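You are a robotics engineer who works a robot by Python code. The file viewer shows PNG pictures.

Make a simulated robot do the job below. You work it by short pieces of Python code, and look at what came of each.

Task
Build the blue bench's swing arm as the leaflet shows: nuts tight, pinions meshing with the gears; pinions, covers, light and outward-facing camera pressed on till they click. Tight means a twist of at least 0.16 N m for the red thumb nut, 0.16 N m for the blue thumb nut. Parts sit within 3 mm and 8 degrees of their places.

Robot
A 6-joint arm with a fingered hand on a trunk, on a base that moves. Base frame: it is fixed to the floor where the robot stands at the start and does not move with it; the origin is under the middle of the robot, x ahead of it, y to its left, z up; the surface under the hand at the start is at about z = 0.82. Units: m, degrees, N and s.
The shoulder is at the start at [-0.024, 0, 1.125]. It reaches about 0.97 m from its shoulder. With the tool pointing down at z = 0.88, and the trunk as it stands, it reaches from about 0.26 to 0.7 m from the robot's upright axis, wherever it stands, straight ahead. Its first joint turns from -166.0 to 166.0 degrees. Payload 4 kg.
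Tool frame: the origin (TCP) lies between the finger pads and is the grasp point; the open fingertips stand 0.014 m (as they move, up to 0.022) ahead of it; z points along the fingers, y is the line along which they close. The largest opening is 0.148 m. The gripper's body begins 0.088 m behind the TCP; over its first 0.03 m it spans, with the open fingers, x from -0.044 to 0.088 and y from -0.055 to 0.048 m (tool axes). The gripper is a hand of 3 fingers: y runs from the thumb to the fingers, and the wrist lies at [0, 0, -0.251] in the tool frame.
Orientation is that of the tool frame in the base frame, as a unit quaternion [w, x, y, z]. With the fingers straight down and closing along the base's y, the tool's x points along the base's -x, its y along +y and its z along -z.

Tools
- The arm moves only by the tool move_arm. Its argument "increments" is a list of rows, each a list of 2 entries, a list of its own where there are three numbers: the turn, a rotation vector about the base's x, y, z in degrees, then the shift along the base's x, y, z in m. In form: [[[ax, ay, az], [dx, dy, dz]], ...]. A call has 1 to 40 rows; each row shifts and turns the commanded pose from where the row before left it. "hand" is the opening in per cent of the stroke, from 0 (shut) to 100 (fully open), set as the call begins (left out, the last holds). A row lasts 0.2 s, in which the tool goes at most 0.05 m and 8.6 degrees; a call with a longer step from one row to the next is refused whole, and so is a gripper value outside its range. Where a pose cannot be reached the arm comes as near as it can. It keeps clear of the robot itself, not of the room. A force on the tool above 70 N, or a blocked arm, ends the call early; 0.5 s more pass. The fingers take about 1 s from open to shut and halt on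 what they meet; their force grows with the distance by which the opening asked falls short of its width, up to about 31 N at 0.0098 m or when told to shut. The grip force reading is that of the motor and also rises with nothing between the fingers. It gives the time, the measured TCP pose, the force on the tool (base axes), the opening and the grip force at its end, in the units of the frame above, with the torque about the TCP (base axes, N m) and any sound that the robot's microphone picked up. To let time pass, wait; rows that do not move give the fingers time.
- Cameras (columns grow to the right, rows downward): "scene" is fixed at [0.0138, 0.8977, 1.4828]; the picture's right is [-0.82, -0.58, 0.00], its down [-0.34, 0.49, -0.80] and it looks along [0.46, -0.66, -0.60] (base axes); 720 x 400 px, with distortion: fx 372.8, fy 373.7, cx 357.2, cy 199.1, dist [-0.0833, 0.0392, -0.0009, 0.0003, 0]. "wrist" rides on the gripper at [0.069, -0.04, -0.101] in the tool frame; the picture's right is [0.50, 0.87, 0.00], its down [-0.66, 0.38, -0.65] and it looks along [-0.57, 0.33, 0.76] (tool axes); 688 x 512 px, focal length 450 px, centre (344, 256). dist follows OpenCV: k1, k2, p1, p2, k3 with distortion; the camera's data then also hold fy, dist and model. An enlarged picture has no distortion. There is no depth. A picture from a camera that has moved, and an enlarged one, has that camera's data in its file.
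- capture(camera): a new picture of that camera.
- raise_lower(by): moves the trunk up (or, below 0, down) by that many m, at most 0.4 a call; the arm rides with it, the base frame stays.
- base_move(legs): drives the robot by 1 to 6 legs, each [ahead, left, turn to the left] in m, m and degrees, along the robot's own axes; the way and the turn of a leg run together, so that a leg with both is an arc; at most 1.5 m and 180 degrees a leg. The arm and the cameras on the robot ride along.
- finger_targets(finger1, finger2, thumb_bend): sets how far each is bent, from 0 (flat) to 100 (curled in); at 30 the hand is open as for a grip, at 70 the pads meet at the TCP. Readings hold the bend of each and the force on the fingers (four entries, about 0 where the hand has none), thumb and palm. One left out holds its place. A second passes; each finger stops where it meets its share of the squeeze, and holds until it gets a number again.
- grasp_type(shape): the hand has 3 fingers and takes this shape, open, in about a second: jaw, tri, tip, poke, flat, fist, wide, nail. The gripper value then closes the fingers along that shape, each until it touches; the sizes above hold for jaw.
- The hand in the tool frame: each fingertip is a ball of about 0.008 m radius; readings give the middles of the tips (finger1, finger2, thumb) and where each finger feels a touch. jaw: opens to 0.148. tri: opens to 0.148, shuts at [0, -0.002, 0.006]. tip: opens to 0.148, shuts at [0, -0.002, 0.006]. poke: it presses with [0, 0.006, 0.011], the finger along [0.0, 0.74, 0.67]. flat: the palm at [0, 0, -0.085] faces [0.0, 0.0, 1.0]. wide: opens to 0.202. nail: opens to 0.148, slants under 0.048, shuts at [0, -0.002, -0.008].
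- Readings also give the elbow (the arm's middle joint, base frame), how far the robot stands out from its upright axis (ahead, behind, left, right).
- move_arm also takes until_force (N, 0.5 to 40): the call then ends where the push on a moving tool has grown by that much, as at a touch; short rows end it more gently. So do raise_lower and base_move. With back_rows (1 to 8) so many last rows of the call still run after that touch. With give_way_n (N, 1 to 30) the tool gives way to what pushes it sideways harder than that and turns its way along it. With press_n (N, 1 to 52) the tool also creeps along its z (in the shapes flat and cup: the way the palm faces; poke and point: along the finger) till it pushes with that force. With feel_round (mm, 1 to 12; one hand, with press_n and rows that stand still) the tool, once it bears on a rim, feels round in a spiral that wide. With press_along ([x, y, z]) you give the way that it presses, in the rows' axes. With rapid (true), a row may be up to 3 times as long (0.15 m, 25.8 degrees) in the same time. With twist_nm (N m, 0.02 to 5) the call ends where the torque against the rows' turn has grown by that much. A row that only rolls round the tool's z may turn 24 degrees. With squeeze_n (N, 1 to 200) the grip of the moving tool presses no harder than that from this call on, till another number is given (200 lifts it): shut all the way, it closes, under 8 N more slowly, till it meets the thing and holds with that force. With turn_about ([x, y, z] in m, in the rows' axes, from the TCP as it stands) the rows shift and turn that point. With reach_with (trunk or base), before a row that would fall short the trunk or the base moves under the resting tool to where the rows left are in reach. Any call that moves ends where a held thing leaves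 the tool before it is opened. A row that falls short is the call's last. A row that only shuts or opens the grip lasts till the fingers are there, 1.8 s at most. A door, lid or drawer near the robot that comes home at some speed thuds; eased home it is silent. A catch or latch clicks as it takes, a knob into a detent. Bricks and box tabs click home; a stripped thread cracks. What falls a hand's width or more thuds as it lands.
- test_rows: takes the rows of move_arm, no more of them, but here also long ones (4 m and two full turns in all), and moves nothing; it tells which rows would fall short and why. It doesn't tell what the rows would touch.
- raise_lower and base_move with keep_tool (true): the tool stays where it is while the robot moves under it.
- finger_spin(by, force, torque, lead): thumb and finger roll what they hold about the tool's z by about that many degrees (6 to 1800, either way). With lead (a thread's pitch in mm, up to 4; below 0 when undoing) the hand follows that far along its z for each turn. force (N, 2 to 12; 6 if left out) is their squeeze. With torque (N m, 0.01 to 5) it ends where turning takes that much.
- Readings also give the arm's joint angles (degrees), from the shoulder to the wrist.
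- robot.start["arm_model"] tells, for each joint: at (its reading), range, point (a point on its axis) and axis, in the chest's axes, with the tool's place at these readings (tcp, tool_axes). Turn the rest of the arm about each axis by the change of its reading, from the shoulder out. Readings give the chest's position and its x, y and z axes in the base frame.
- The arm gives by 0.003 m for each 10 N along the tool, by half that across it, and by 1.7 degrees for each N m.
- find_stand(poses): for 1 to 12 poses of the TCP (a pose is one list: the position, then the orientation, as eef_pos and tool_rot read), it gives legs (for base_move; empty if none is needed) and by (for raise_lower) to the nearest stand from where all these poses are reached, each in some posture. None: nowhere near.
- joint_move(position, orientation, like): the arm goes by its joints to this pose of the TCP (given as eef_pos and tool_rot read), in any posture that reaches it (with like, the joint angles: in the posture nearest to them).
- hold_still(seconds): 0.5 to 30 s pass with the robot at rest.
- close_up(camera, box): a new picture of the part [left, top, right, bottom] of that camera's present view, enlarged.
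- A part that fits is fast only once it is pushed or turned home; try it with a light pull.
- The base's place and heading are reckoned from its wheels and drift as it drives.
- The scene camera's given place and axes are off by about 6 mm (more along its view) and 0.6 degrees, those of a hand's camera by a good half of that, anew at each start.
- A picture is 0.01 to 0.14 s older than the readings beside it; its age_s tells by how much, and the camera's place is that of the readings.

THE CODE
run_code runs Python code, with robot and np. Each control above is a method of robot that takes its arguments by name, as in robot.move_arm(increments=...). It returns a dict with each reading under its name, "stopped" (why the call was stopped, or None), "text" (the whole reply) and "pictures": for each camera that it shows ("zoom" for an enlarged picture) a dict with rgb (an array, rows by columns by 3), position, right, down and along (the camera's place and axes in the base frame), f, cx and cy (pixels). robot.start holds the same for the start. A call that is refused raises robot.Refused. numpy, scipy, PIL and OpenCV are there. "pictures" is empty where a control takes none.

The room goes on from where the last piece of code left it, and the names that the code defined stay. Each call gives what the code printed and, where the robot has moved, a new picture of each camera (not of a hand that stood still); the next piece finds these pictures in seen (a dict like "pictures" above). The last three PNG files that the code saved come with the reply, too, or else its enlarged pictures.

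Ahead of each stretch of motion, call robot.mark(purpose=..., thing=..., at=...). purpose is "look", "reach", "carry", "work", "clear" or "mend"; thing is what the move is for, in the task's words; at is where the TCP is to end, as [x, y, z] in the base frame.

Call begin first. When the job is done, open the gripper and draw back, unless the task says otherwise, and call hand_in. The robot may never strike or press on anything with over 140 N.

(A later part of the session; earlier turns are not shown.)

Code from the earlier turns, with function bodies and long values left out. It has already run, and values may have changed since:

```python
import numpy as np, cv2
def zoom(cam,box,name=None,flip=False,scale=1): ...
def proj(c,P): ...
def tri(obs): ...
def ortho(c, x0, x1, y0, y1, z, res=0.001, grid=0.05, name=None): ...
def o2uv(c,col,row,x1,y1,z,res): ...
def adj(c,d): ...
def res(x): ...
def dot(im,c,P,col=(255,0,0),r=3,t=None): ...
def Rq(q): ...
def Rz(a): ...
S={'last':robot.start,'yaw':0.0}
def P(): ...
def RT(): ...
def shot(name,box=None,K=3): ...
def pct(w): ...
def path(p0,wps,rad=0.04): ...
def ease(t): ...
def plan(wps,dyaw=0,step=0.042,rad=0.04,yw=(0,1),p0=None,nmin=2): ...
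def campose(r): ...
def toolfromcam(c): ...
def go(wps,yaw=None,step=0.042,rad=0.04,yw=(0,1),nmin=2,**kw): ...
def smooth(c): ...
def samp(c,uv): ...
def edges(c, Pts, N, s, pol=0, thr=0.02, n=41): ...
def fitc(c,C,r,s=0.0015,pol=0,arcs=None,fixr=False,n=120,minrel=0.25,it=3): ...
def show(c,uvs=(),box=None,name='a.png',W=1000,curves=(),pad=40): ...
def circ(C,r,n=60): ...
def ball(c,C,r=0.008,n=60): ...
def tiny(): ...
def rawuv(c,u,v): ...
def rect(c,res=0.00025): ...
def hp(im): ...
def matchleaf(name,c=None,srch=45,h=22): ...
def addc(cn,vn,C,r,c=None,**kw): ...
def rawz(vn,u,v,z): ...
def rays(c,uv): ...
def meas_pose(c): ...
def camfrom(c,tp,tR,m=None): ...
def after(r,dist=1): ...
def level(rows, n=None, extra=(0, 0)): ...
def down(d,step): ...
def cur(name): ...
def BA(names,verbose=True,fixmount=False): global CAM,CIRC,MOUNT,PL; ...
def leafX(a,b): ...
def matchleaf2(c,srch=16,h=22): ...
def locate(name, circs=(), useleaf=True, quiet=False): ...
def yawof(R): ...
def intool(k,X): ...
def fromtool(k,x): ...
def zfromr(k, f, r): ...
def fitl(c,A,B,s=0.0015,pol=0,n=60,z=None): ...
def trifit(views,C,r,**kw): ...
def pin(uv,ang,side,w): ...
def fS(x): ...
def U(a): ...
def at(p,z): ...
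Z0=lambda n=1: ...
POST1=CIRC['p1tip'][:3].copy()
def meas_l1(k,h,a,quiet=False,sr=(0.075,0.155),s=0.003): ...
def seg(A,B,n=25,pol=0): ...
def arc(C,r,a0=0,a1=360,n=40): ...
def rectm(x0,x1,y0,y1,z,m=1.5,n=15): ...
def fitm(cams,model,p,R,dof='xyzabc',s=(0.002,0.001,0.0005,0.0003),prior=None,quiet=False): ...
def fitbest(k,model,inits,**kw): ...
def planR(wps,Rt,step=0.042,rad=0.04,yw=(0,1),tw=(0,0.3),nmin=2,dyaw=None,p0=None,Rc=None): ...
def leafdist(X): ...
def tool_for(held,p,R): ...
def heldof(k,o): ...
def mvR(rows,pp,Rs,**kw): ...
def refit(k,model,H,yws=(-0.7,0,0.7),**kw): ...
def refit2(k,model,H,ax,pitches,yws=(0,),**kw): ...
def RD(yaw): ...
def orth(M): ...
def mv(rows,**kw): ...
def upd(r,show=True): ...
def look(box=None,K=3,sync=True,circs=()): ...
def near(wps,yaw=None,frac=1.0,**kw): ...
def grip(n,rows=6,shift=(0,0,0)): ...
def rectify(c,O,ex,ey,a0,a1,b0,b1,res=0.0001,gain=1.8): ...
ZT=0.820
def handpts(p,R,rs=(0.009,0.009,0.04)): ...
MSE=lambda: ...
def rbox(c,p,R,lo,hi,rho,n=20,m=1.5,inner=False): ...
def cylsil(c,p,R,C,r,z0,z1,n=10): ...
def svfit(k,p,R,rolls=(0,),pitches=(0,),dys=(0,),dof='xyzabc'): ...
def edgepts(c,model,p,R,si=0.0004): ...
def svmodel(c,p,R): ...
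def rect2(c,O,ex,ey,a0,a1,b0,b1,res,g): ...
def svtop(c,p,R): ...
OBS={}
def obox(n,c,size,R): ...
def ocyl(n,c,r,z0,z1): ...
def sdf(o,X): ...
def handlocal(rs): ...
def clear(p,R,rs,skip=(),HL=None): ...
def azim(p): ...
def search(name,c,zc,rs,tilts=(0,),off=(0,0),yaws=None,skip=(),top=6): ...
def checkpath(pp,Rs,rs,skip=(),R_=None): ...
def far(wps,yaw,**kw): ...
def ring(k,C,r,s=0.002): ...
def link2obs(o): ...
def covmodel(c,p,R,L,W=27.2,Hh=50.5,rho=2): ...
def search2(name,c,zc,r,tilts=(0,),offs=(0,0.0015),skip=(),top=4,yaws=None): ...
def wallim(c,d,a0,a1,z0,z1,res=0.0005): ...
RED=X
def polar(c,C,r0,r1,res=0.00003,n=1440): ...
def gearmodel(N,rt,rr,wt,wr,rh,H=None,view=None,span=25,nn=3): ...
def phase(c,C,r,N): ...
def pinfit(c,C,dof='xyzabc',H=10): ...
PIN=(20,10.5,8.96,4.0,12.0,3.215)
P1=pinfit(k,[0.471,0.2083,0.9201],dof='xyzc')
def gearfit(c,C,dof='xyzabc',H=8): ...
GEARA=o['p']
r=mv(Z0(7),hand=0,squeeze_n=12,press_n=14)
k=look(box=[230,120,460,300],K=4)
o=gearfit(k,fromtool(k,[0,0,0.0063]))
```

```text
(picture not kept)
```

```python
robot.mark(purpose='carry',thing='gear onto the base post',at=list(at(POST1,0.925)))
r=near([S['cmd']+[0,0,0.009]],step=0.003,post=Z0(3));print(r['fingertips'],r.get('touch'))
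k=look(box=[230,120,460,300],K=4);o=gearfit(k,fromtool(k,[0.0005,-0.0015,0.0063]))
```

```text
t 170.3 F [-1.5, -1.3, -0.6] M [0.0, -0.02, -0.02] op 0.0391 g 12.4 ff [8.2, 8.1, 9.3, 0.0] q [-37, 55, 66, -6, 52, 13] ['mean force: [-0.58, -0.07, -0.14]']
  aim [0.6102 0.5896 0.8433] -62.08 | meas [0.6119 0.5909 0.8372] d mm [ 1.7  1.3 -6.1] yaw -62.06 tilt [-0.  -0.1]
[[0.0229, 0.0121, 0.0048], [-0.0208, 0.0125, 0.0053], [-0.0001, -0.027, 0.005]] [[0.0184, 0.0098, 0.0088], [-0.0156, 0.0097, 0.0079], [0.0001, -0.0226, 0.0067]]
locate w58 leaf 0 shift [0. 0. 0.] [0. 0. 0.] rms 0.00 TCP [0.61188 0.5909  0.83717] tilt [-0.  -0.1] yaw -62.06
  actual-command mm [ 1.7  1.3 -6.1]
fit p [0.6093  0.59118 0.8301 ] yaw 3.53 zaxis deg [1.26 0.77] inl 405 / 544 rms 0.044 sd [0.07 0.04 0.12 2.06 2.09 0.89]
{0: (60, 0.01), 1: (274, -0.0), 2: (71, 0.02)} in tool [ 1.47 -2.14  7.07]
at 170 s; pictures: scene, wrist, t.png
```

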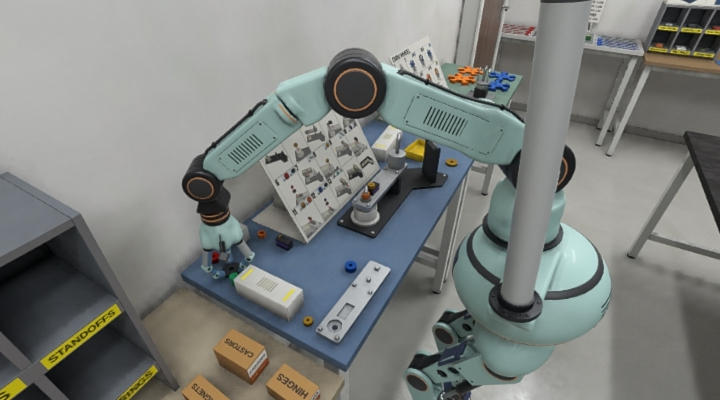

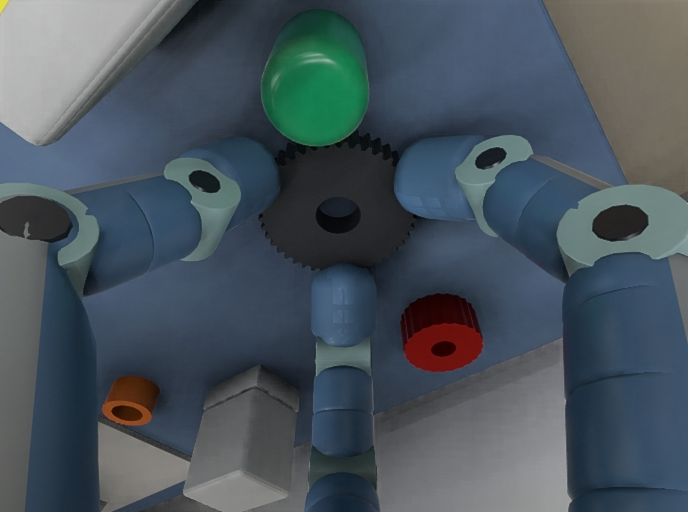

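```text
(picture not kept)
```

```python
r=mv(Z0(5),squeeze_n=5);print(r['fingertips'],r.get('touch'))
k=look(box=[230,120,460,300],K=4);o=gearfit(k,o['p'])
```

```text
t 171.4 F [-0.6, 0.0, -1.1] M [0.0, 0.02, 0.03] op 0.0385 g 4.9 ff [3.9, 4.2, 4.5, 0.0] q [-37, 55, 66, -6, 52, 13] ['mean force: [-0.03, -0.08, -0.19]']
  aim [0.6119 0.5909 0.8372] -62.06 | meas [0.6118 0.5909 0.8371] d mm [-0.1 -0.  -0.1] yaw -62.06 tilt [-0.01 -0.1 ]
[[0.0227, 0.0128, 0.0057], [-0.0225, 0.0131, 0.0054], [0.0005, -0.0279, 0.0067]] [[0.0182, 0.0104, 0.0084], [-0.0167, 0.0095, 0.0086], [-0.0009, -0.022, 0.0068]]
locate w59 leaf 0 shift [0. 0. 0.] [0. 0. 0.] rms 0.00 TCP [0.61183 0.5909  0.83707] tilt [-0.01 -0.1 ] yaw -62.06
  actual-command mm [ 1.1  0.9 -4.4]
fit p [0.60939 0.59105 0.82985] yaw 2.66 zaxis deg [0.45 0.57] inl 416 / 544 rms 0.048 sd [0.07 0.05 0.12 2.11 2.15 0.92]
{0: (60, 0.0), 1: (283, -0.0), 2: (73, -0.0)} in tool [ 1.29 -2.08  7.21]
at 171 s; pictures: scene, wrist, t.png
```

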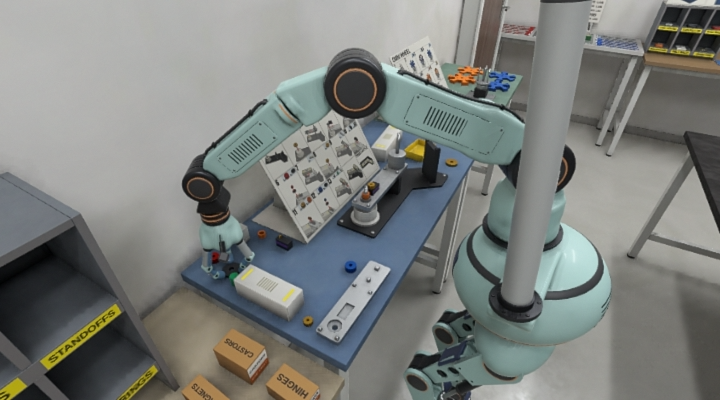

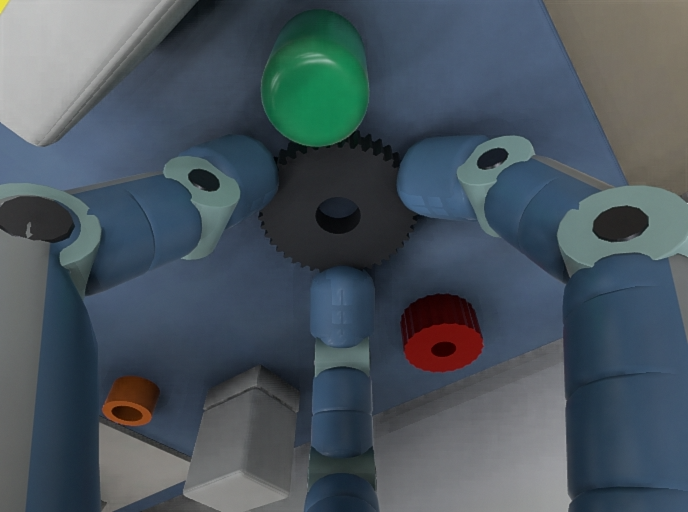

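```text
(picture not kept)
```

```python
S['tc']=S['cmd'].copy();S['tR']=S['Rm'].copy()
r=near([S['cmd']+[0,0,0.005]],step=0.001,post=Z0(2));print(r['fingertips'],r.get('touch'))
k=look(box=[230,120,460,300],K=4);o=gearfit(k,fromtool(k,[0.0013,-0.002,0.0072]))
```

```text
t 173.3 F [0.1, 0.0, 0.1] M [0.01, -0.01, -0.02] op 0.0391 g 4.9 ff [3.6, 3.6, 4.0, 0.1] q [-37, 55, 67, -6, 52, 13] ['mean force: [0.48, 0.13, 0.12]']
  aim [0.6118 0.5909 0.8421] -62.06 | meas [0.6119 0.5907 0.8422] d mm [ 0.1 -0.2  0.1] yaw -62.10 tilt [ 0.01 -0.09]
[[0.0227, 0.0128, 0.0057], [-0.0225, 0.0131, 0.0054], [0.0005, -0.0279, 0.0067]] [[0.0178, 0.0099, 0.0073], [-0.0173, 0.0097, 0.0081], [-0.001, -0.0218, 0.0065]]
locate w60 leaf 0 shift [0. 0. 0.] [0. 0. 0.] rms 0.00 TCP [0.61191 0.59066 0.84217] tilt [ 0.01 -0.09] yaw -62.10
  actual-command mm [ 0.1 -0.2  0.1]
fit p [0.60963 0.5907  0.83507] yaw 2.29 zaxis deg [0.87 0.99] inl 469 / 544 rms 0.039 sd [0.06 0.04 0.1  1.97 2.08 0.81]
{0: (60, 0.0), 1: (285, -0.01), 2: (124, 0.01)} in tool [ 1.11 -2.    7.1 ]
at 173 s; pictures: scene, wrist, t.png
```

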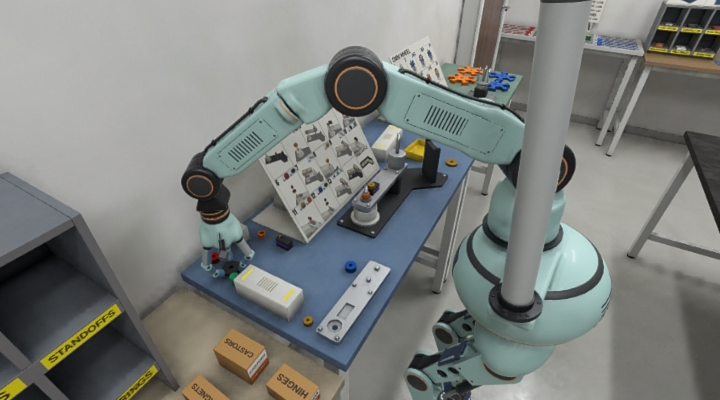

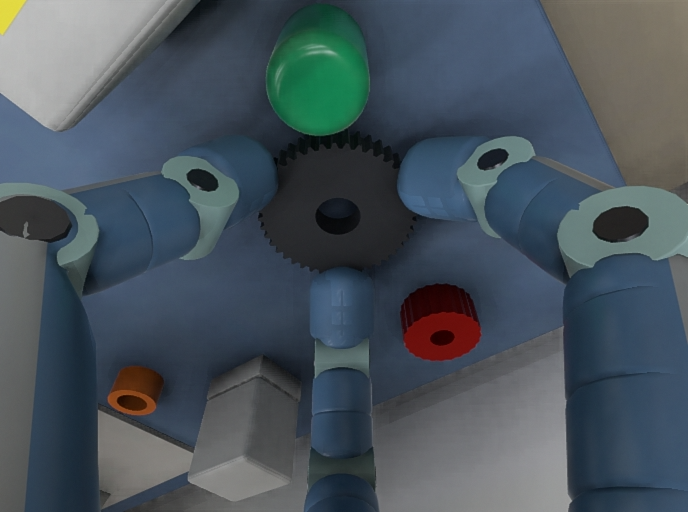

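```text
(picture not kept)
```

```python
OBS.pop('gearA')
def meshyaw(pin,gc):
    d=np.array(gc[:2])-pin['p'][:2];al=np.degrees(np.arctan2(d[1],d[0]));e=(pin['yaw']-al+9)%18-9
    return al+180-e*20/44+180/44
def nearest(a,ref,per): return a+per*np.round((ref-a)/per)
H=heldof(k,o);gy=nearest(meshyaw(P1,POST1),o['yaw']+(-53-S['cyaw']),360/44);print(gy)
pt,Rt=tool_for(H,at(POST1,0.9346+0.008+0.006),Rz(gy));print(pt,yawof(Rt))
p=S['tc']
r=far([at(p,0.885),[0.52,0.49,0.90],[0.47,0.38,0.965],at(pt,0.968),pt],yawof(Rt),Rt=Rt,rad=0.05,step=0.03,yw=(0.25,0.9),rs=0.027,need=0.004)
k=look(K=4);o=gearfit(k,fromtool(k,H['p']));print('hole-post',((o['p']-POST1)*1e3).round(2),'phase error',(o['yaw']-nearest(gy,o['yaw'],360/44)).round(2))
```

```text
12.821187035675393
[0.46890656 0.23978543 0.95573736] -51.57541225119392
  path clearance ((0.0101, 'cover2', 'f2'), 1) of 20 rows; end (0.015, 'post1', 'f2')
t 177.6 F [0.0, -0.4, -0.3] M [0.02, 0.0, -0.01] op 0.0394 g 4.9 ff [3.4, 3.6, 3.5, 0.0] q [-6, 9, 130, 0, 33, -32] []
  aim [0.4689 0.2398 0.9557] -51.61 | meas [0.466  0.241  0.9562] d mm [-2.9  1.3  0.4] yaw -51.70 tilt [0.62 0.87]
locate w61 leaf 120 shift [ 0.86 -0.19 -0.37] [-0.01  0.03  0.06] rms 0.32 TCP [0.46682 0.24085 0.95579] tilt [0.59 0.87] yaw -51.64
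  actual-command mm [-2.1  1.1  0.1]
fit p [0.46418 0.24018 0.94845] yaw -2.88 zaxis deg [-2.3  0. ] inl 482 / 544 rms 0.051 sd [0.07 0.03 0.11 2.21 2.4  0.95]
{0: (60, -0.0), 1: (296, -0.01), 2: (126, 0.01)} in tool [ 1.07 -2.61  7.3 ]
hole-post [-2.56  0.64 13.88] phase error 0.67
at 178 s; pictures: scene, wrist, t.png
```

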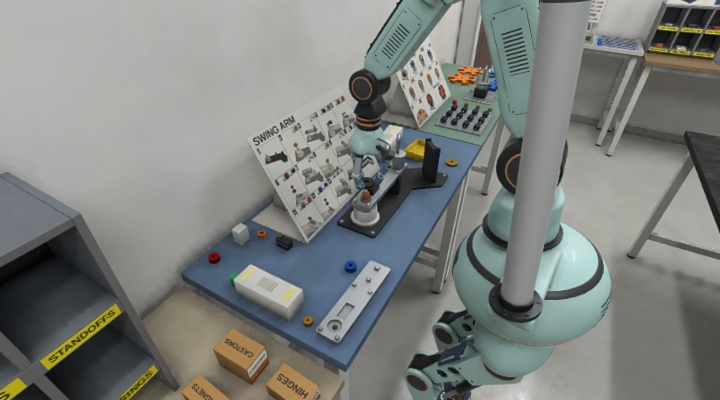

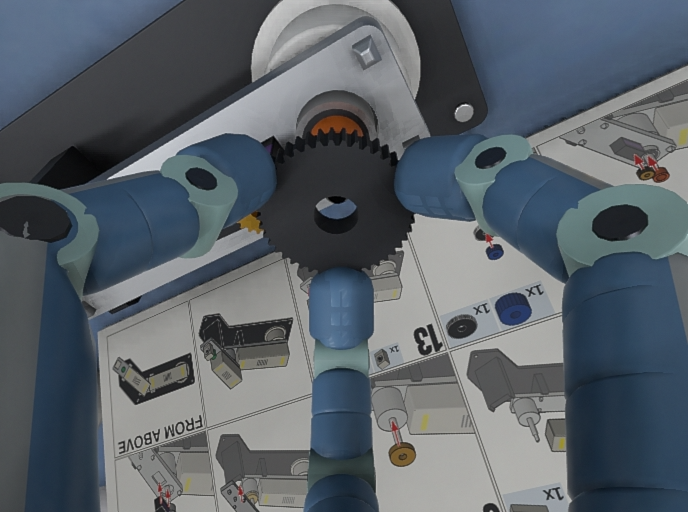

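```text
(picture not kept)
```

```python
H=heldof(k,o);gy=nearest(meshyaw(P1,POST1),o['yaw'],360/44)
pt,Rt=tool_for(H,at(POST1,0.9305),Rz(gy));pt=pt-0.3*np.r_[(pt-S['cmd'])[:2],0]
r=near([at(pt,0.951),pt],Rt=Rt,step=0.003,rad=0.003,tw=(0,0.4),yw=(0,0.4),post=Z0(1),until_force=2)
k=look(K=4);o=gearfit(k,fromtool(k,H['p']));print('hole-post',((o['p']-POST1)*1e3).round(2),'phase error',(o['yaw']-nearest(gy,o['yaw'],360/44)).round(2))
```

```text
t 179.8 F [0.2, -0.3, -0.7] M [-0.01, -0.01, -0.01] op 0.0383 g 4.6 ff [2.9, 3.1, 3.4, 0.0] q [-5, 13, 129, 0, 33, -33] []
  aim [0.4688 0.2404 0.9377] -52.31 | meas [0.4694 0.2389 0.9378] d mm [ 0.6 -1.4  0.1] yaw -52.25 tilt [-1.45  0.84]
locate w62 leaf 101 shift [ 0.28 -0.22 -0.41] [0.   0.01 0.04] rms 0.33 TCP [0.46965 0.23873 0.93741] tilt [-1.46  0.85] yaw -52.21
  actual-command mm [-0.6 -0.9 -0.3]
fit p [0.46688 0.23791 0.92984] yaw -4.21 zaxis deg [ 1.98 -0.89] inl 470 / 544 rms 0.050 sd [0.06 0.03 0.11 2.05 2.13 0.85]
{0: (56, -0.0), 1: (283, -0.0), 2: (131, 0.01)} in tool [ 0.84 -2.6   7.62]
hole-post [ 0.15 -1.63 -4.73] phase error -0.67
at 180 s; pictures: scene, wrist, t.png
```

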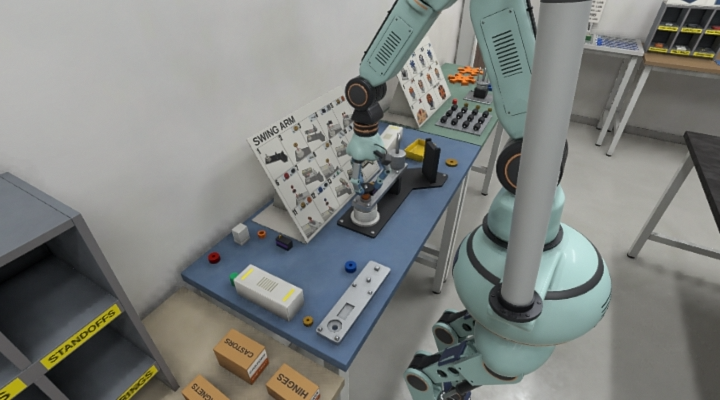

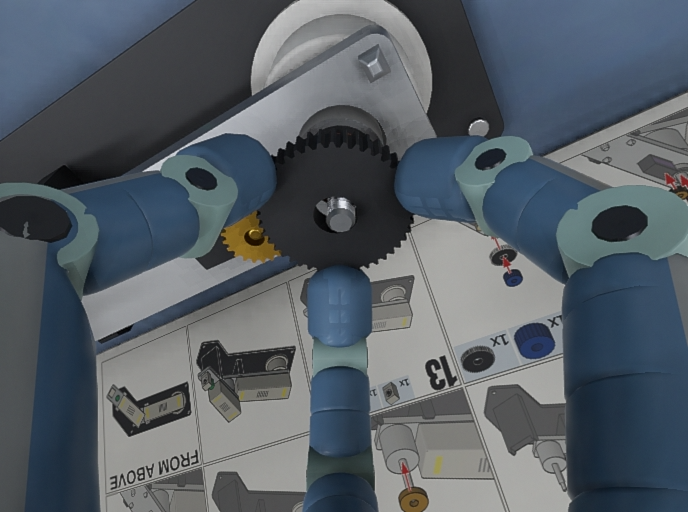

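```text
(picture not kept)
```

```python
H=heldof(k,o)
r=mv([[[0,0,0.3],[-0.0001,0.0008,0]],[[0,0,0.3],[0,0.0007,0]]]+Z0(1))
k=look(K=4);o=gearfit(k,fromtool(k,H['p']));print('hole-post',((o['p']-POST1)*1e3).round(2),'phase error',(o['yaw']-nearest(gy,o['yaw'],360/44)).round(2))
pp_=fitm(k,gearmodel(*PIN),P1['p'],P1['R'],dof='xyc',s=(0.0004,0.0002));print(meshyaw(pp_,POST1),meshyaw(P1,POST1))
show(k,[],curves=[proj(k,circ(P1['p'],0.0032))],W=700,pad=330);
```

```text
t 180.5 F [0.4, -0.3, 0.2] M [0.02, -0.01, -0.01] op 0.0398 g 4.6 ff [3.3, 3.6, 3.7, 0.0] q [-5, 13, 128, 0, 33, -33] []
  aim [0.4695 0.2402 0.9374] -51.61 | meas [0.4701 0.2404 0.9378] d mm [0.6 0.2 0.4] yaw -51.71 tilt [-1.46  0.79]
locate w63 leaf 103 shift [ 0.33  0.14 -0.32] [0.02 0.01 0.03] rms 0.32 TCP [0.47047 0.24055 0.93752] tilt [-1.47  0.81] yaw -51.69
  actual-command mm [ 0.5 -0.3 -0.1]
fit p [0.46778 0.23994 0.93016] yaw -3.24 zaxis deg [1.34 0.34] inl 475 / 544 rms 0.048 sd [0.06 0.03 0.11 2.11 2.23 0.85]
{0: (60, -0.0), 1: (286, -0.01), 2: (129, 0.01)} in tool [ 0.99 -2.41  7.41]
hole-post [ 1.05  0.39 -4.41] phase error 0.3
fit p [0.47064 0.20828 0.92055] yaw 5.77 zaxis deg [0. 0.] inl 161 / 220 rms 0.056 sd [0.03 0.03 3.78]
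281.81658694194374 282.8211870356754
at 181 s; pictures: scene, wrist, t.png, a.png
```

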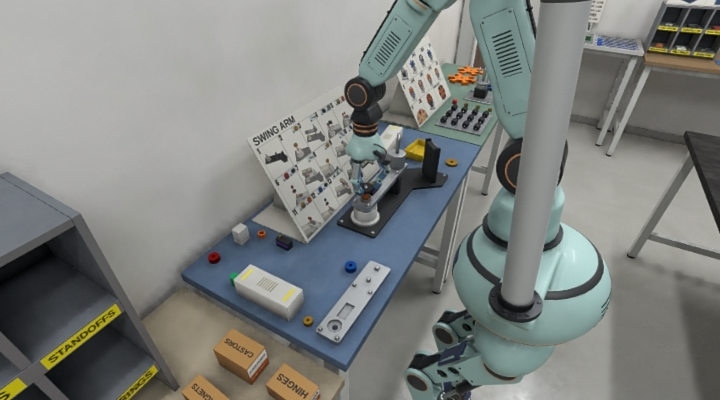

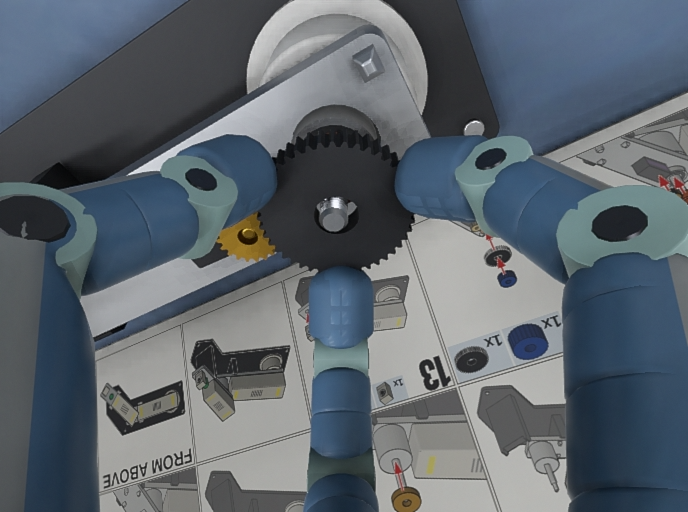

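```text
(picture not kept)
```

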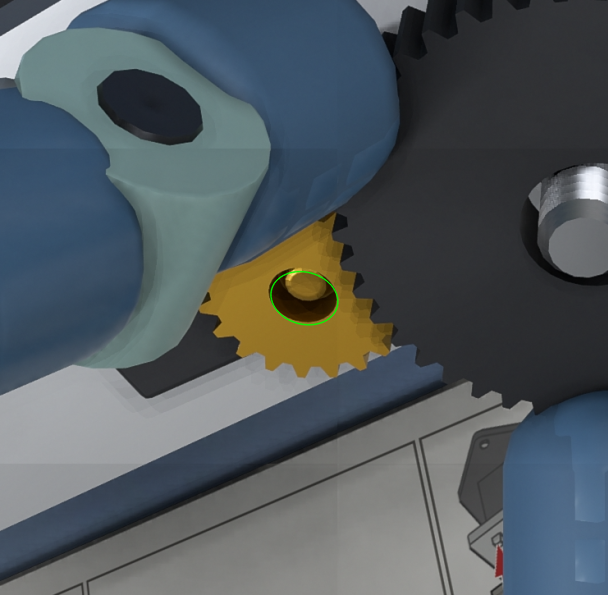

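```python
H=heldof(k,o)
r=mv([[[0,0,-0.3],[-0.0004,-0.0001,-0.0003]],[[0,0,-0.3],[-0.0004,-0.0001,-0.0004]]]+down(0.004,0.0007),until_force=1.5)
k=look(K=4);o=gearfit(k,fromtool(k,H['p']));print('hole-post',((o['p']-POST1)*1e3).round(2),'phase error',(o['yaw']-nearest(gy,o['yaw'],360/44)).round(2))
pp_=fitm(k,gearmodel(*PIN),P1['p'],P1['R'],dof='xyc',s=(0.0004,0.0002))
show(k,[],curves=[proj(k,circ(P1['p'],0.0032))],W=700,pad=330);
```

```text
t 182.5 F [0.3, 0.2, -0.3] M [0.0, -0.02, -0.01] op 0.0399 g 5.1 ff [3.3, 3.7, 3.7, 0.1] q [-5, 13, 129, 0, 32, -33] []
  aim [0.4697 0.2404 0.9328] -52.29 | meas [0.4682 0.2399 0.9327] d mm [-1.5 -0.5 -0.1] yaw -52.20 tilt [-1.43  0.79]
locate w64 leaf 92 shift [ 0.04 -0.14 -0.23] [0.07 0.01 0.  ] rms 0.35 TCP [0.46822 0.23972 0.93244] tilt [-1.44  0.85] yaw -52.20
  actual-command mm [-1.1 -0.9 -0.4]
fit p [0.46555 0.23915 0.92512] yaw -3.73 zaxis deg [1.2  0.49] inl 463 / 544 rms 0.048 sd [0.06 0.03 0.11 2.13 2.25 0.87]
{0: (51, 0.0), 1: (283, -0.01), 2: (129, 0.01)} in tool [ 0.99 -2.38  7.38]
hole-post [-1.18 -0.4  -9.45] phase error -0.18
fit p [0.47054 0.2083  0.92055] yaw 5.78 zaxis deg [0. 0.] inl 191 / 220 rms 0.038 sd [0.03 0.02 2.47]
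at 182 s; pictures: scene, wrist, t.png, a.png
```

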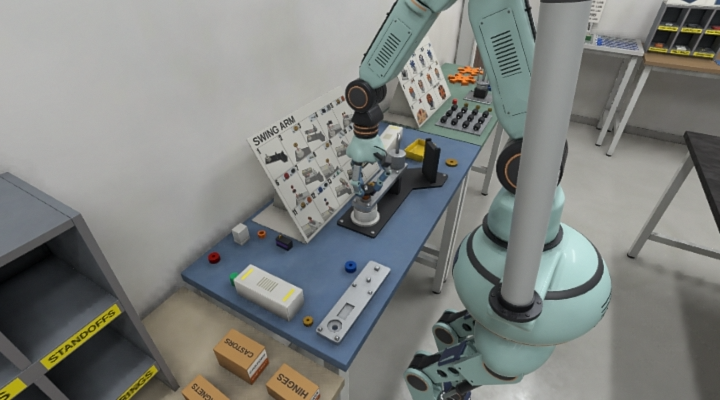

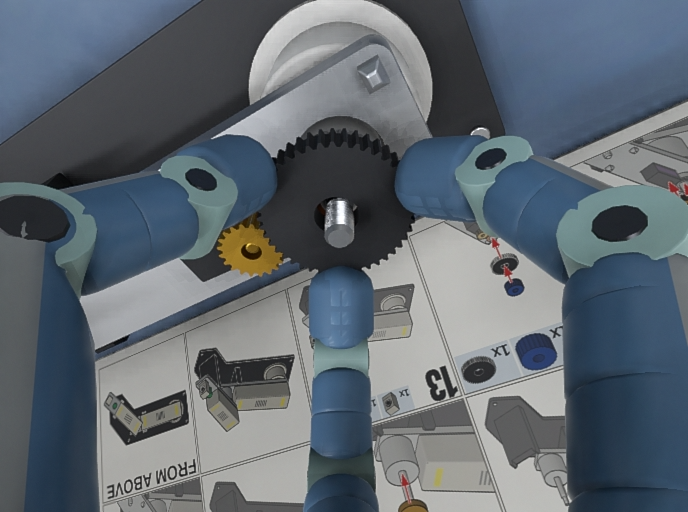

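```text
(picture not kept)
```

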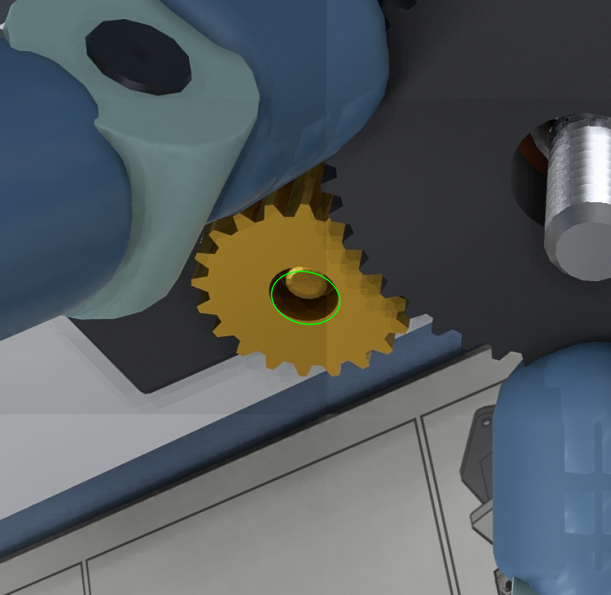

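```python
import inspect
rows=[[[0,0,0],[0.0006,0.0002,-0.001]]]+down(0.009,0.0015)
r=mv(rows,until_force=3)
print(r['fingertips'],r.get('touch'))
k=look()
zoom('wrist',[150,100,540,400],'a.png')
```

```text
t 184.2 F [0.3, 0.0, 2.0] M [0.04, 0.02, 0.0] op 0.0399 g 5.2 ff [3.1, 4.0, 3.7, 0.0] q [-5, 14, 129, 1, 31, -33] ["stopped in row 6: the force on the tool changed by as much as was asked; the commanded pose now lies on the row's line, as far along as the tool got"]
  aim [0.4688 0.2399 0.9224] -52.2 | meas [0.4682 0.241  0.9267] d mm [-0.6  1.1  4.3] yaw -52.21 tilt [-1.38  0.83]
[[0.0205, 0.0114, 0.0053], [-0.0228, 0.0122, 0.0049], [0.0, -0.0277, 0.0064]] [[0.0185, 0.0112, 0.0092], [-0.0165, 0.0095, 0.0064], [-0.0011, -0.0225, 0.0062]]
locate w65 leaf 88 shift [ 0.67 -0.3   0.06] [0.05 0.03 0.  ] rms 0.31 TCP [0.46889 0.24071 0.92678] tilt [-1.41  0.88] yaw -52.20
  actual-command mm [ 0.7 -0.3  0.1]
at 184 s; pictures: scene, wrist, t.png, a.png
```

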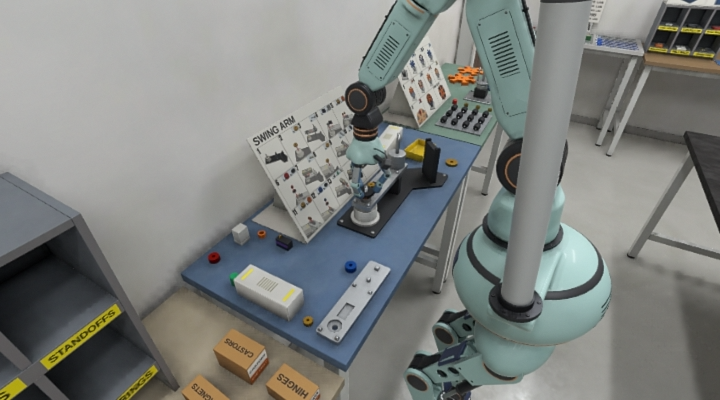

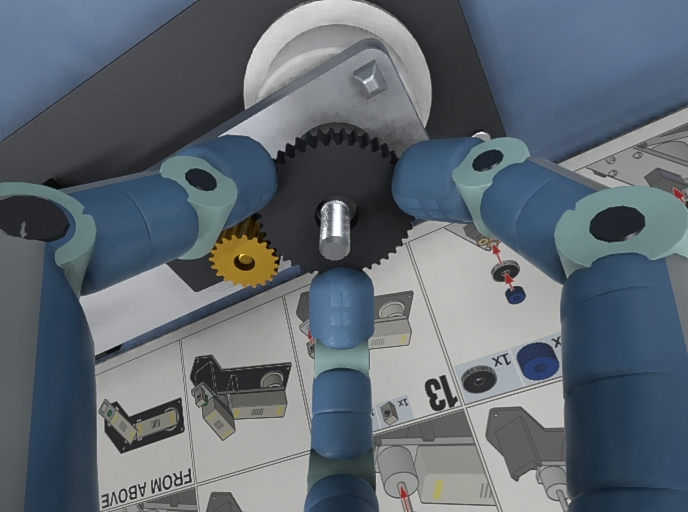

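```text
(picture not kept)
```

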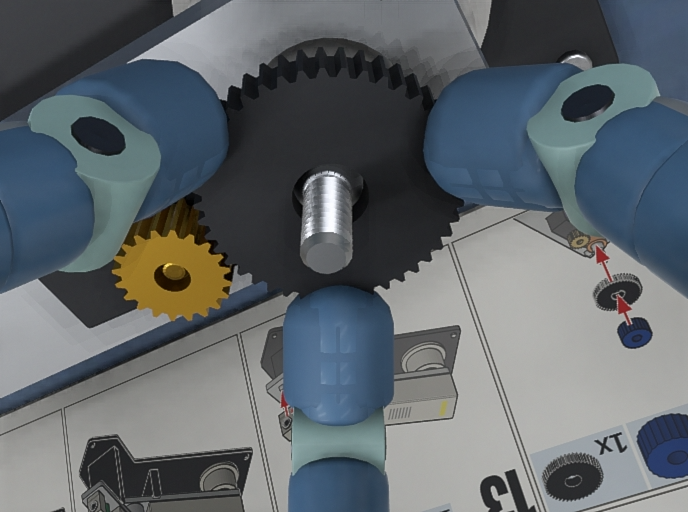

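```python
o=gearfit(k,fromtool(k,H['p']))
print(o['p'],o['yaw'],gy)
show(k,[o['uv']],name='a.png')
```

```text
fit p [0.46622 0.24029 0.91934] yaw -3.42 zaxis deg [0.11 3.46] inl 465 / 544 rms 0.049 sd [0.07 0.03 0.13 2.53 2.52 0.97]
{0: (55, 0.01), 1: (281, -0.01), 2: (129, 0.02)} in tool [ 1.1  -2.29  7.49]
[0.46622181 0.24029198 0.91934097] -3.415606028901749 -3.5424493279609806
at 184 s; pictures: a.png
```

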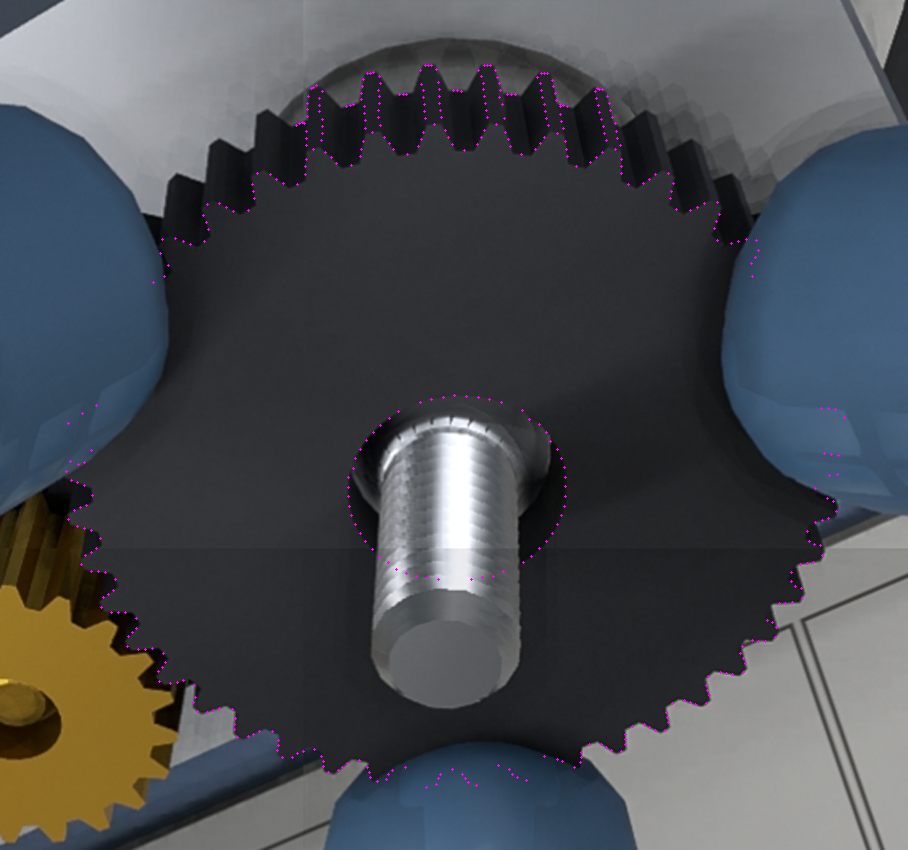

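```python
z=zoom('wrist',[205,200,315,295],'a.png',scale=1.4)
k2=look(box=[190,110,430,300],K=6,sync=False)
o2=gearfit(k2,o['p'])
pf=pinfit(k2,P1['p'],dof='xyzc')
print(pf['p'],pf['yaw'],P1['p'],P1['yaw'],meshyaw(pf,o2['p']))
show(k2,[pf['uv']],name='b.png',pad=150)
zoom('wrist',[205,200,315,295],'a.png',scale=1.4);None
```

```text
locate w66 leaf 0 shift [0. 0. 0.] [0. 0. 0.] rms 0.00 TCP [0.46822 0.24101 0.92672] tilt [-1.38  0.83] yaw -52.21
fit p [0.46554 0.2406  0.91932] yaw -3.39 zaxis deg [0.04 3.43] inl 448 / 544 rms 0.041 sd [0.06 0.03 0.1  2.21 2.26 0.85]
{0: (54, -0.0), 1: (266, -0.01), 2: (128, 0.02)} in tool [ 1.12 -2.29  7.45]
fit p [0.46989 0.20859 0.92042] yaw 5.75 zaxis deg [0. 0.] inl 262 / 286 rms 0.037 sd [0.2  0.17 0.3  1.87]
{0: (59, -0.03), 1: (160, -0.0), 2: (43, 0.0)} in tool [-26.8  -18.49   5.78]
[0.46989334 0.2085927  0.92042496] 5.746726463509988 [0.4710302  0.208231   0.92054858] 5.778546122292674 282.7374250901504
at 184 s; pictures: t.png, b.png, a.png
```

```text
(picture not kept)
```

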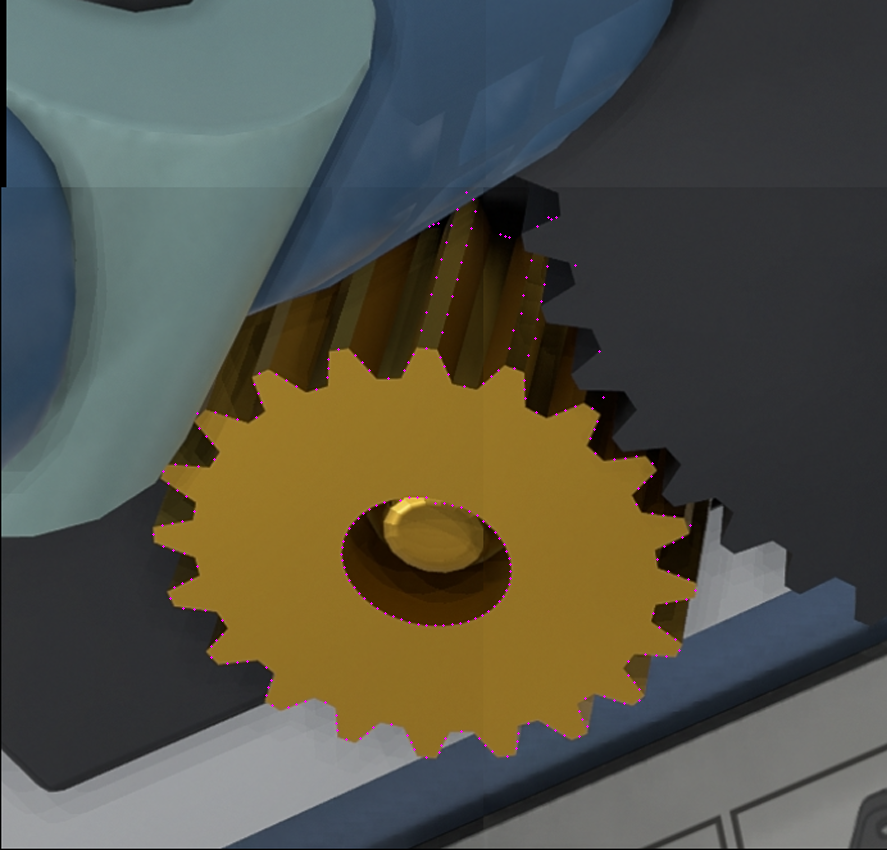

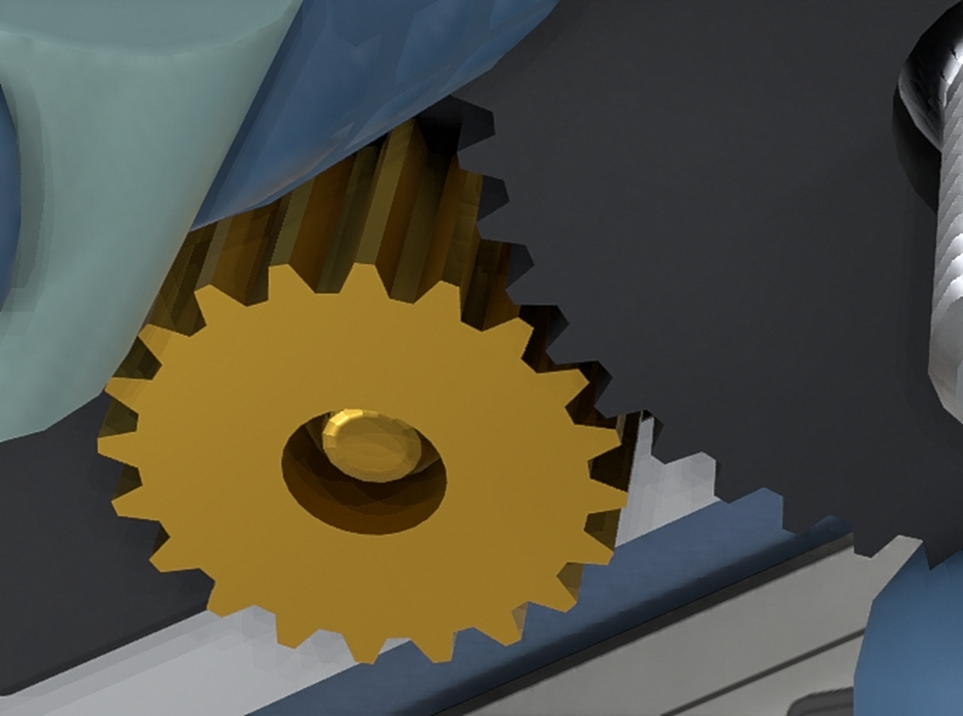

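```python
robot.mark(purpose='clear',thing='gear on base post',at=[0.468,0.241,0.965])
r=mv(Z0(3),hand=pct(0.054))
r=near([at(S['cmd'],0.965)],yaw=-52.2,step=0.02)
k=look()
o=gearfit(k,at(POST1,0.918))
print(o['p'],o['yaw'])
show(k,[o['uv']],name='a.png',pad=200)
```

```text
t 185.7 F [-0.6, -1.1, -0.1] M [0.0, 0.02, -0.04] op 0.054 g 0.1 ff [0.0, 0.0, 0.0, 0.1] q [-6, 14, 129, 0, 31, -32] ['mean force: [0.33, 0.18, 0.9]']
  aim [0.4689 0.2407 0.9268] -52.2 | meas [0.4682 0.241  0.9262] d mm [-0.7  0.3 -0.6] yaw -52.20 tilt [-1.39  0.81]
t 186.5 F [0.5, -0.1, 0.6] M [0.01, 0.0, -0.01] op 0.054 g 0.0 ff [0.0, 0.1, 0.0, 0.0] q [-6, 8, 128, -1, 36, -31] []
  aim [0.4687 0.2408 0.965 ] -52.21 | meas [0.4705 0.2408 0.9665] d mm [ 1.8 -0.   1.5] yaw -52.21 tilt [0.04 0.23]
locate w67 leaf 144 shift [ 0.25 -0.18  0.65] [ 0.02 -0.03  0.01] rms 0.24 TCP [0.47075 0.2406  0.96715] tilt [0.07 0.25] yaw -52.21
  actual-command mm [ 2.3 -0.3  2. ]
fit p [0.4661  0.23957 0.9192 ] yaw 4.66 zaxis deg [0.1 0.1] inl 534 / 544 rms 0.044 sd [0.07 0.03 0.15 2.8  2.68 0.82]
{0: (52, 0.01), 1: (352, -0.01), 2: (130, 0.02)} in tool [ 1.9  -4.48 47.94]
[0.4661042  0.2395684  0.91919555] 4.65526201271473
at 186 s; pictures: scene, wrist, t.png, a.png
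```

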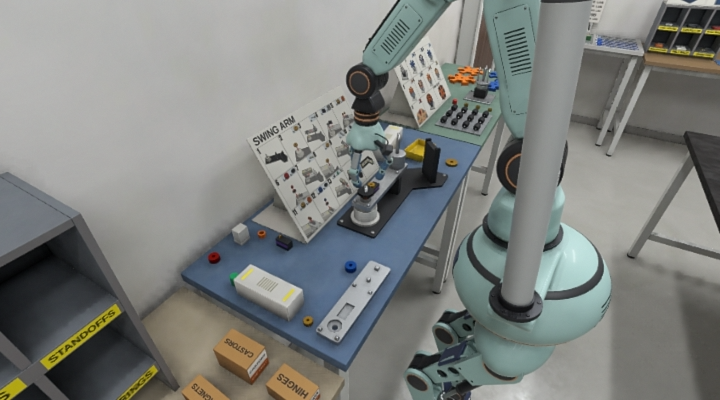

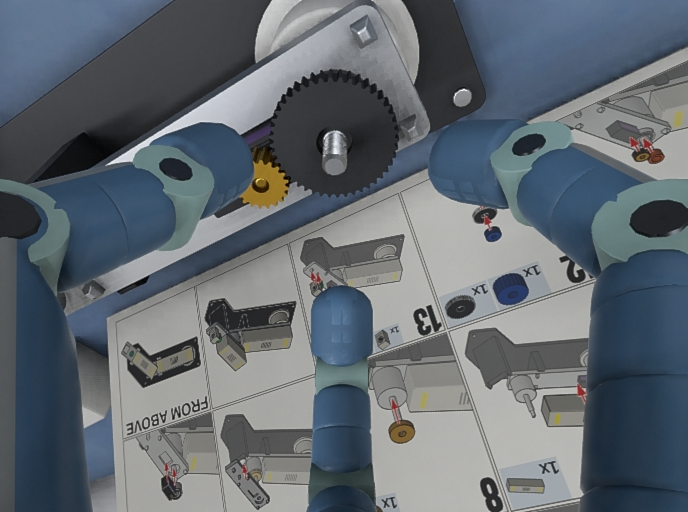

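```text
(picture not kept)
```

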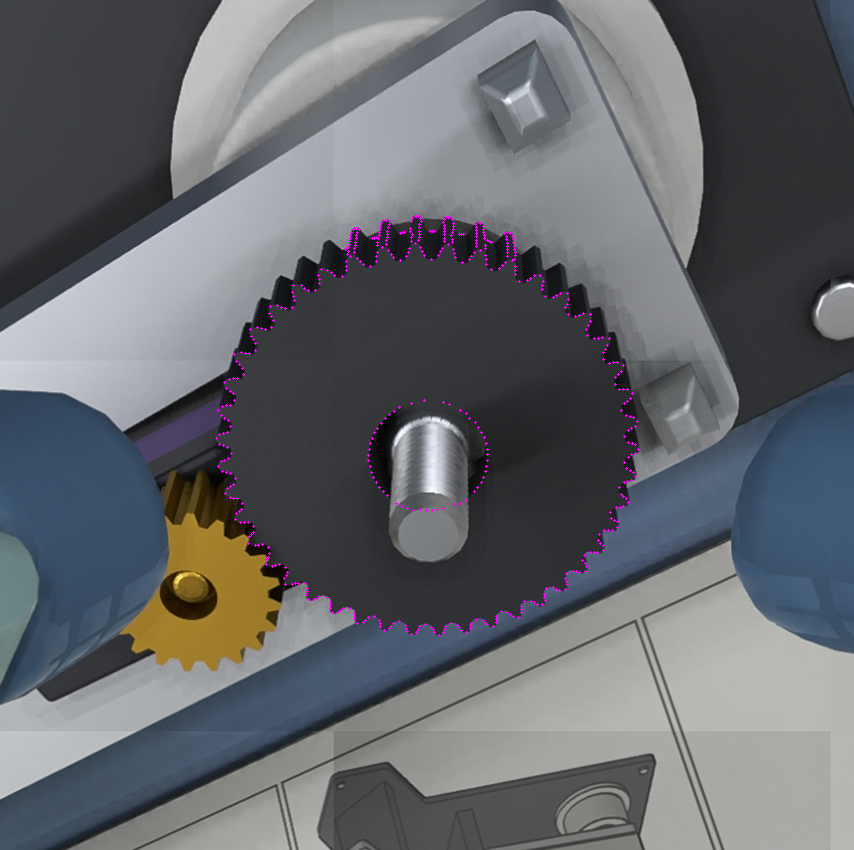

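```python
G1=o
ocyl('gear1',POST1,0.0226,0.911,0.9192)
print(RED)
search2('red',RED,0.831,0.029,tilts=(0,),offs=(0,))
for yw in (-85,-75,-65,-53): print(yw,clear(at(RED,0.837),RD(yw),[0.029]*3,('red',)))
pp,Rs=far([at(S['cmd'],0.975)+[0.0,0.03,0],[0.50,0.42,0.975],[0.64,0.58,0.94],at(RED,0.885)],-85,rs=0.035,test=True)
```

```text
[0.67416735 0.59353383 0.83269374]
red tilt 0 [((0.0111, 'wall', 'body'), -85, 0, 0, 0), ((0.0111, 'wall', 'body'), 35, 0, 0, 0), ((0.011, 'wall', 'body'), -80, 0, 0, 0), ((0.011, 'wall', 'body'), 40, 0, 0, 0)]
-85 (0.0111, 'wall', 'body')
-75 (0.0108, 'wall', 'body')
-65 (0.0053, 'wall', 'f1')
-53 (-0.0016, 'wall', 'f1')
  path clearance ((0.0111, 'wall', 'body'), 15) of 15 rows; end (0.0111, 'wall', 'body')
15 every row is in reach
fingertips at the last pose, as now bent (base frame): [[0.689, 0.624, 0.879], [0.694, 0.564, 0.879], [0.639, 0.59, 0.879]]
at 186 s; pictures: scene, wrist
```

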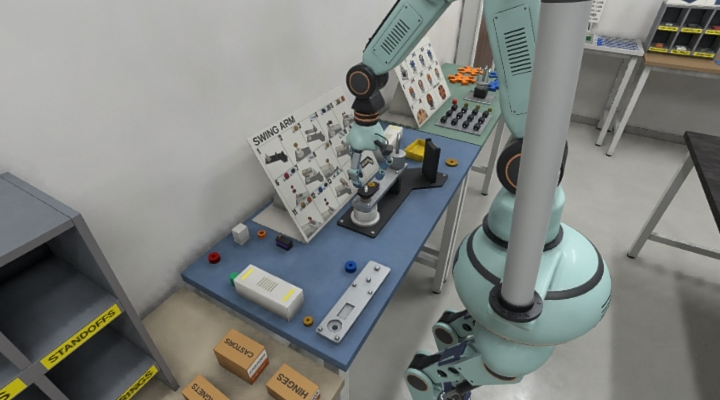

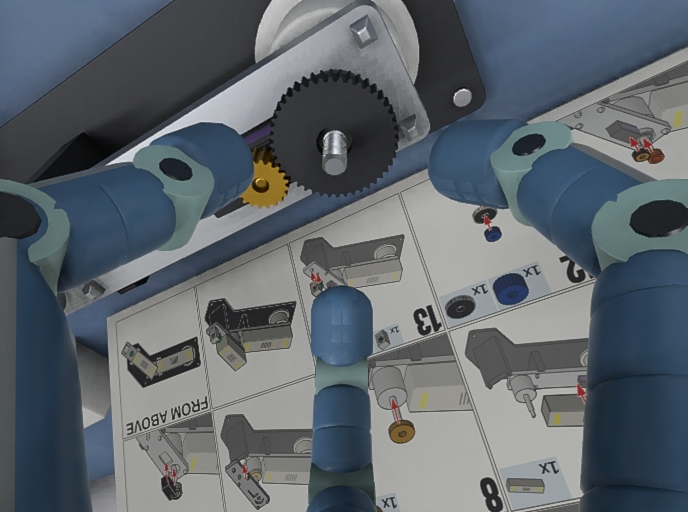

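```python
robot.mark(purpose='reach',thing='red thumb nut',at=[0.674,0.5935,0.837])
r=far([at(S['cmd'],0.975)+[0.0,0.03,0],[0.50,0.42,0.975],[0.63,0.575,0.93],at(RED,0.875)-[0.006,0.001,0]],-83,rs=0.032,hand=pct(0.044))
k=look()
a,b=ring(k,at(RED,0.8335),0.0043,s=0.003)
```

```text
path clearance ((0.0174, 'wall', 'body'), 15) of 15 rows; end (0.0174, 'wall', 'body')
t 189.8 F [0.4, 0.1, -0.4] M [0.01, -0.02, -0.04] op 0.0432 g 0.1 ff [0.0, 0.1, 0.0, 0.1] q [-35, 61, 48, -4, 65, 30] []
  aim [0.6682 0.5925 0.875 ] -83.0 | meas [0.6673 0.594  0.8771] d mm [-0.9  1.4  2.1] yaw -82.97 tilt [-0.15  0.23]
locate w68 leaf 0 shift [0. 0. 0.] [0. 0. 0.] rms 0.00 TCP [0.66732 0.59396 0.87707] tilt [-0.15  0.23] yaw -82.97
  actual-command mm [-0.9  1.4  2.1]
  ring at [0.6754  0.59312 0.8335 ] r 4.37 n 120 | by size [0.67459 0.59407 0.83566] | in tool [-2.01  8.02 43.55] [-0.96  7.32 41.4 ]
at 190 s; pictures: scene, wrist, t.png
```

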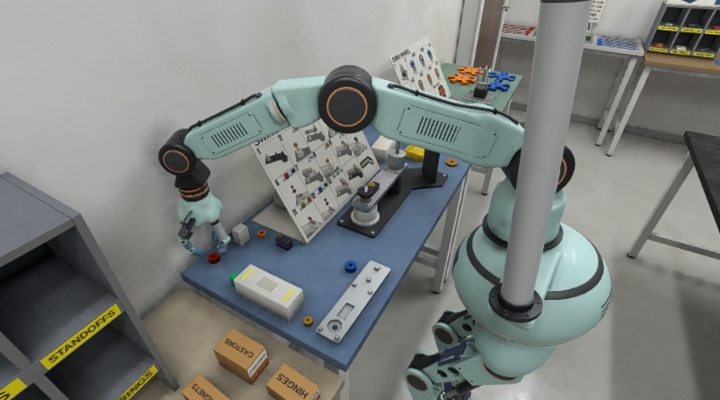

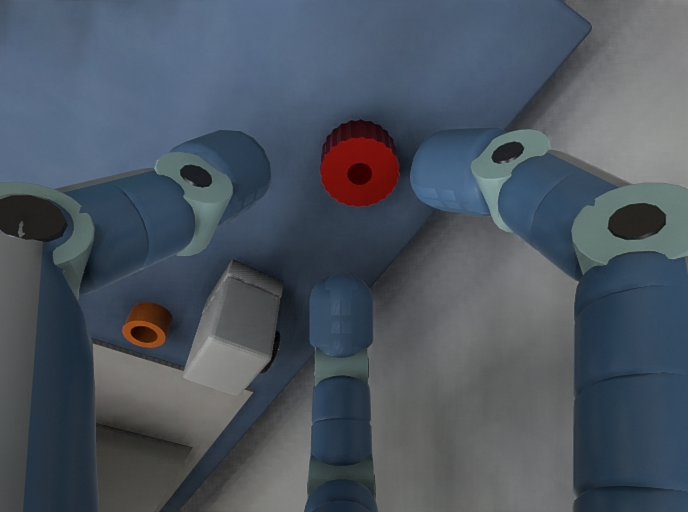

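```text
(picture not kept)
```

```python
kcam=look(box=[100,240,310,410],K=6,sync=False);CAM['cam_a']=kcam
show(kcam,box=[0,0,kcam['rgb'].shape[1],kcam['rgb'].shape[0]],name='b.png')
RED=np.array([0.6750,0.5935,0.8335])
r=near([at(RED,0.862),at(RED,0.8372)],yaw=-83,step=0.012,rad=0.01,until_force=5)
k=look()
a,b=ring(k,at(RED,0.8335),0.0043,s=0.003)
show(kcam,box=[0,0,kcam['rgb'].shape[1],kcam['rgb'].shape[0]],name='b.png');None
```

```text
locate w69 leaf 0 shift [0. 0. 0.] [0. 0. 0.] rms 0.00 TCP [0.66732 0.59396 0.87707] tilt [-0.15  0.23] yaw -82.97
t 192.0 F [-0.5, 0.6, -0.3] M [-0.01, 0.0, 0.0] op 0.0432 g 0.0 ff [0.0, 0.0, 0.1, 0.1] q [-34, 66, 44, -5, 64, 29] []
  aim [0.675  0.5935 0.8372] -83.0 | meas [0.6753 0.5914 0.8365] d mm [ 0.3 -2.1 -0.7] yaw -83.04 tilt [ 0.13 -0.13]
locate w70 leaf 0 shift [0. 0. 0.] [0. 0. 0.] rms 0.00 TCP [0.67528 0.59142 0.8365 ] tilt [ 0.13 -0.13] yaw -83.04
  actual-command mm [-0.3 -1.1  0.7]
  ring at [0.67507 0.59146 0.8335 ] r 4.36 n 120 | by size [0.67448 0.59225 0.83478] | in tool [ 0.06 -0.22  3.  ] [ 0.92 -0.7   1.71]
at 192 s; pictures: scene, wrist, t.png, b.png
```

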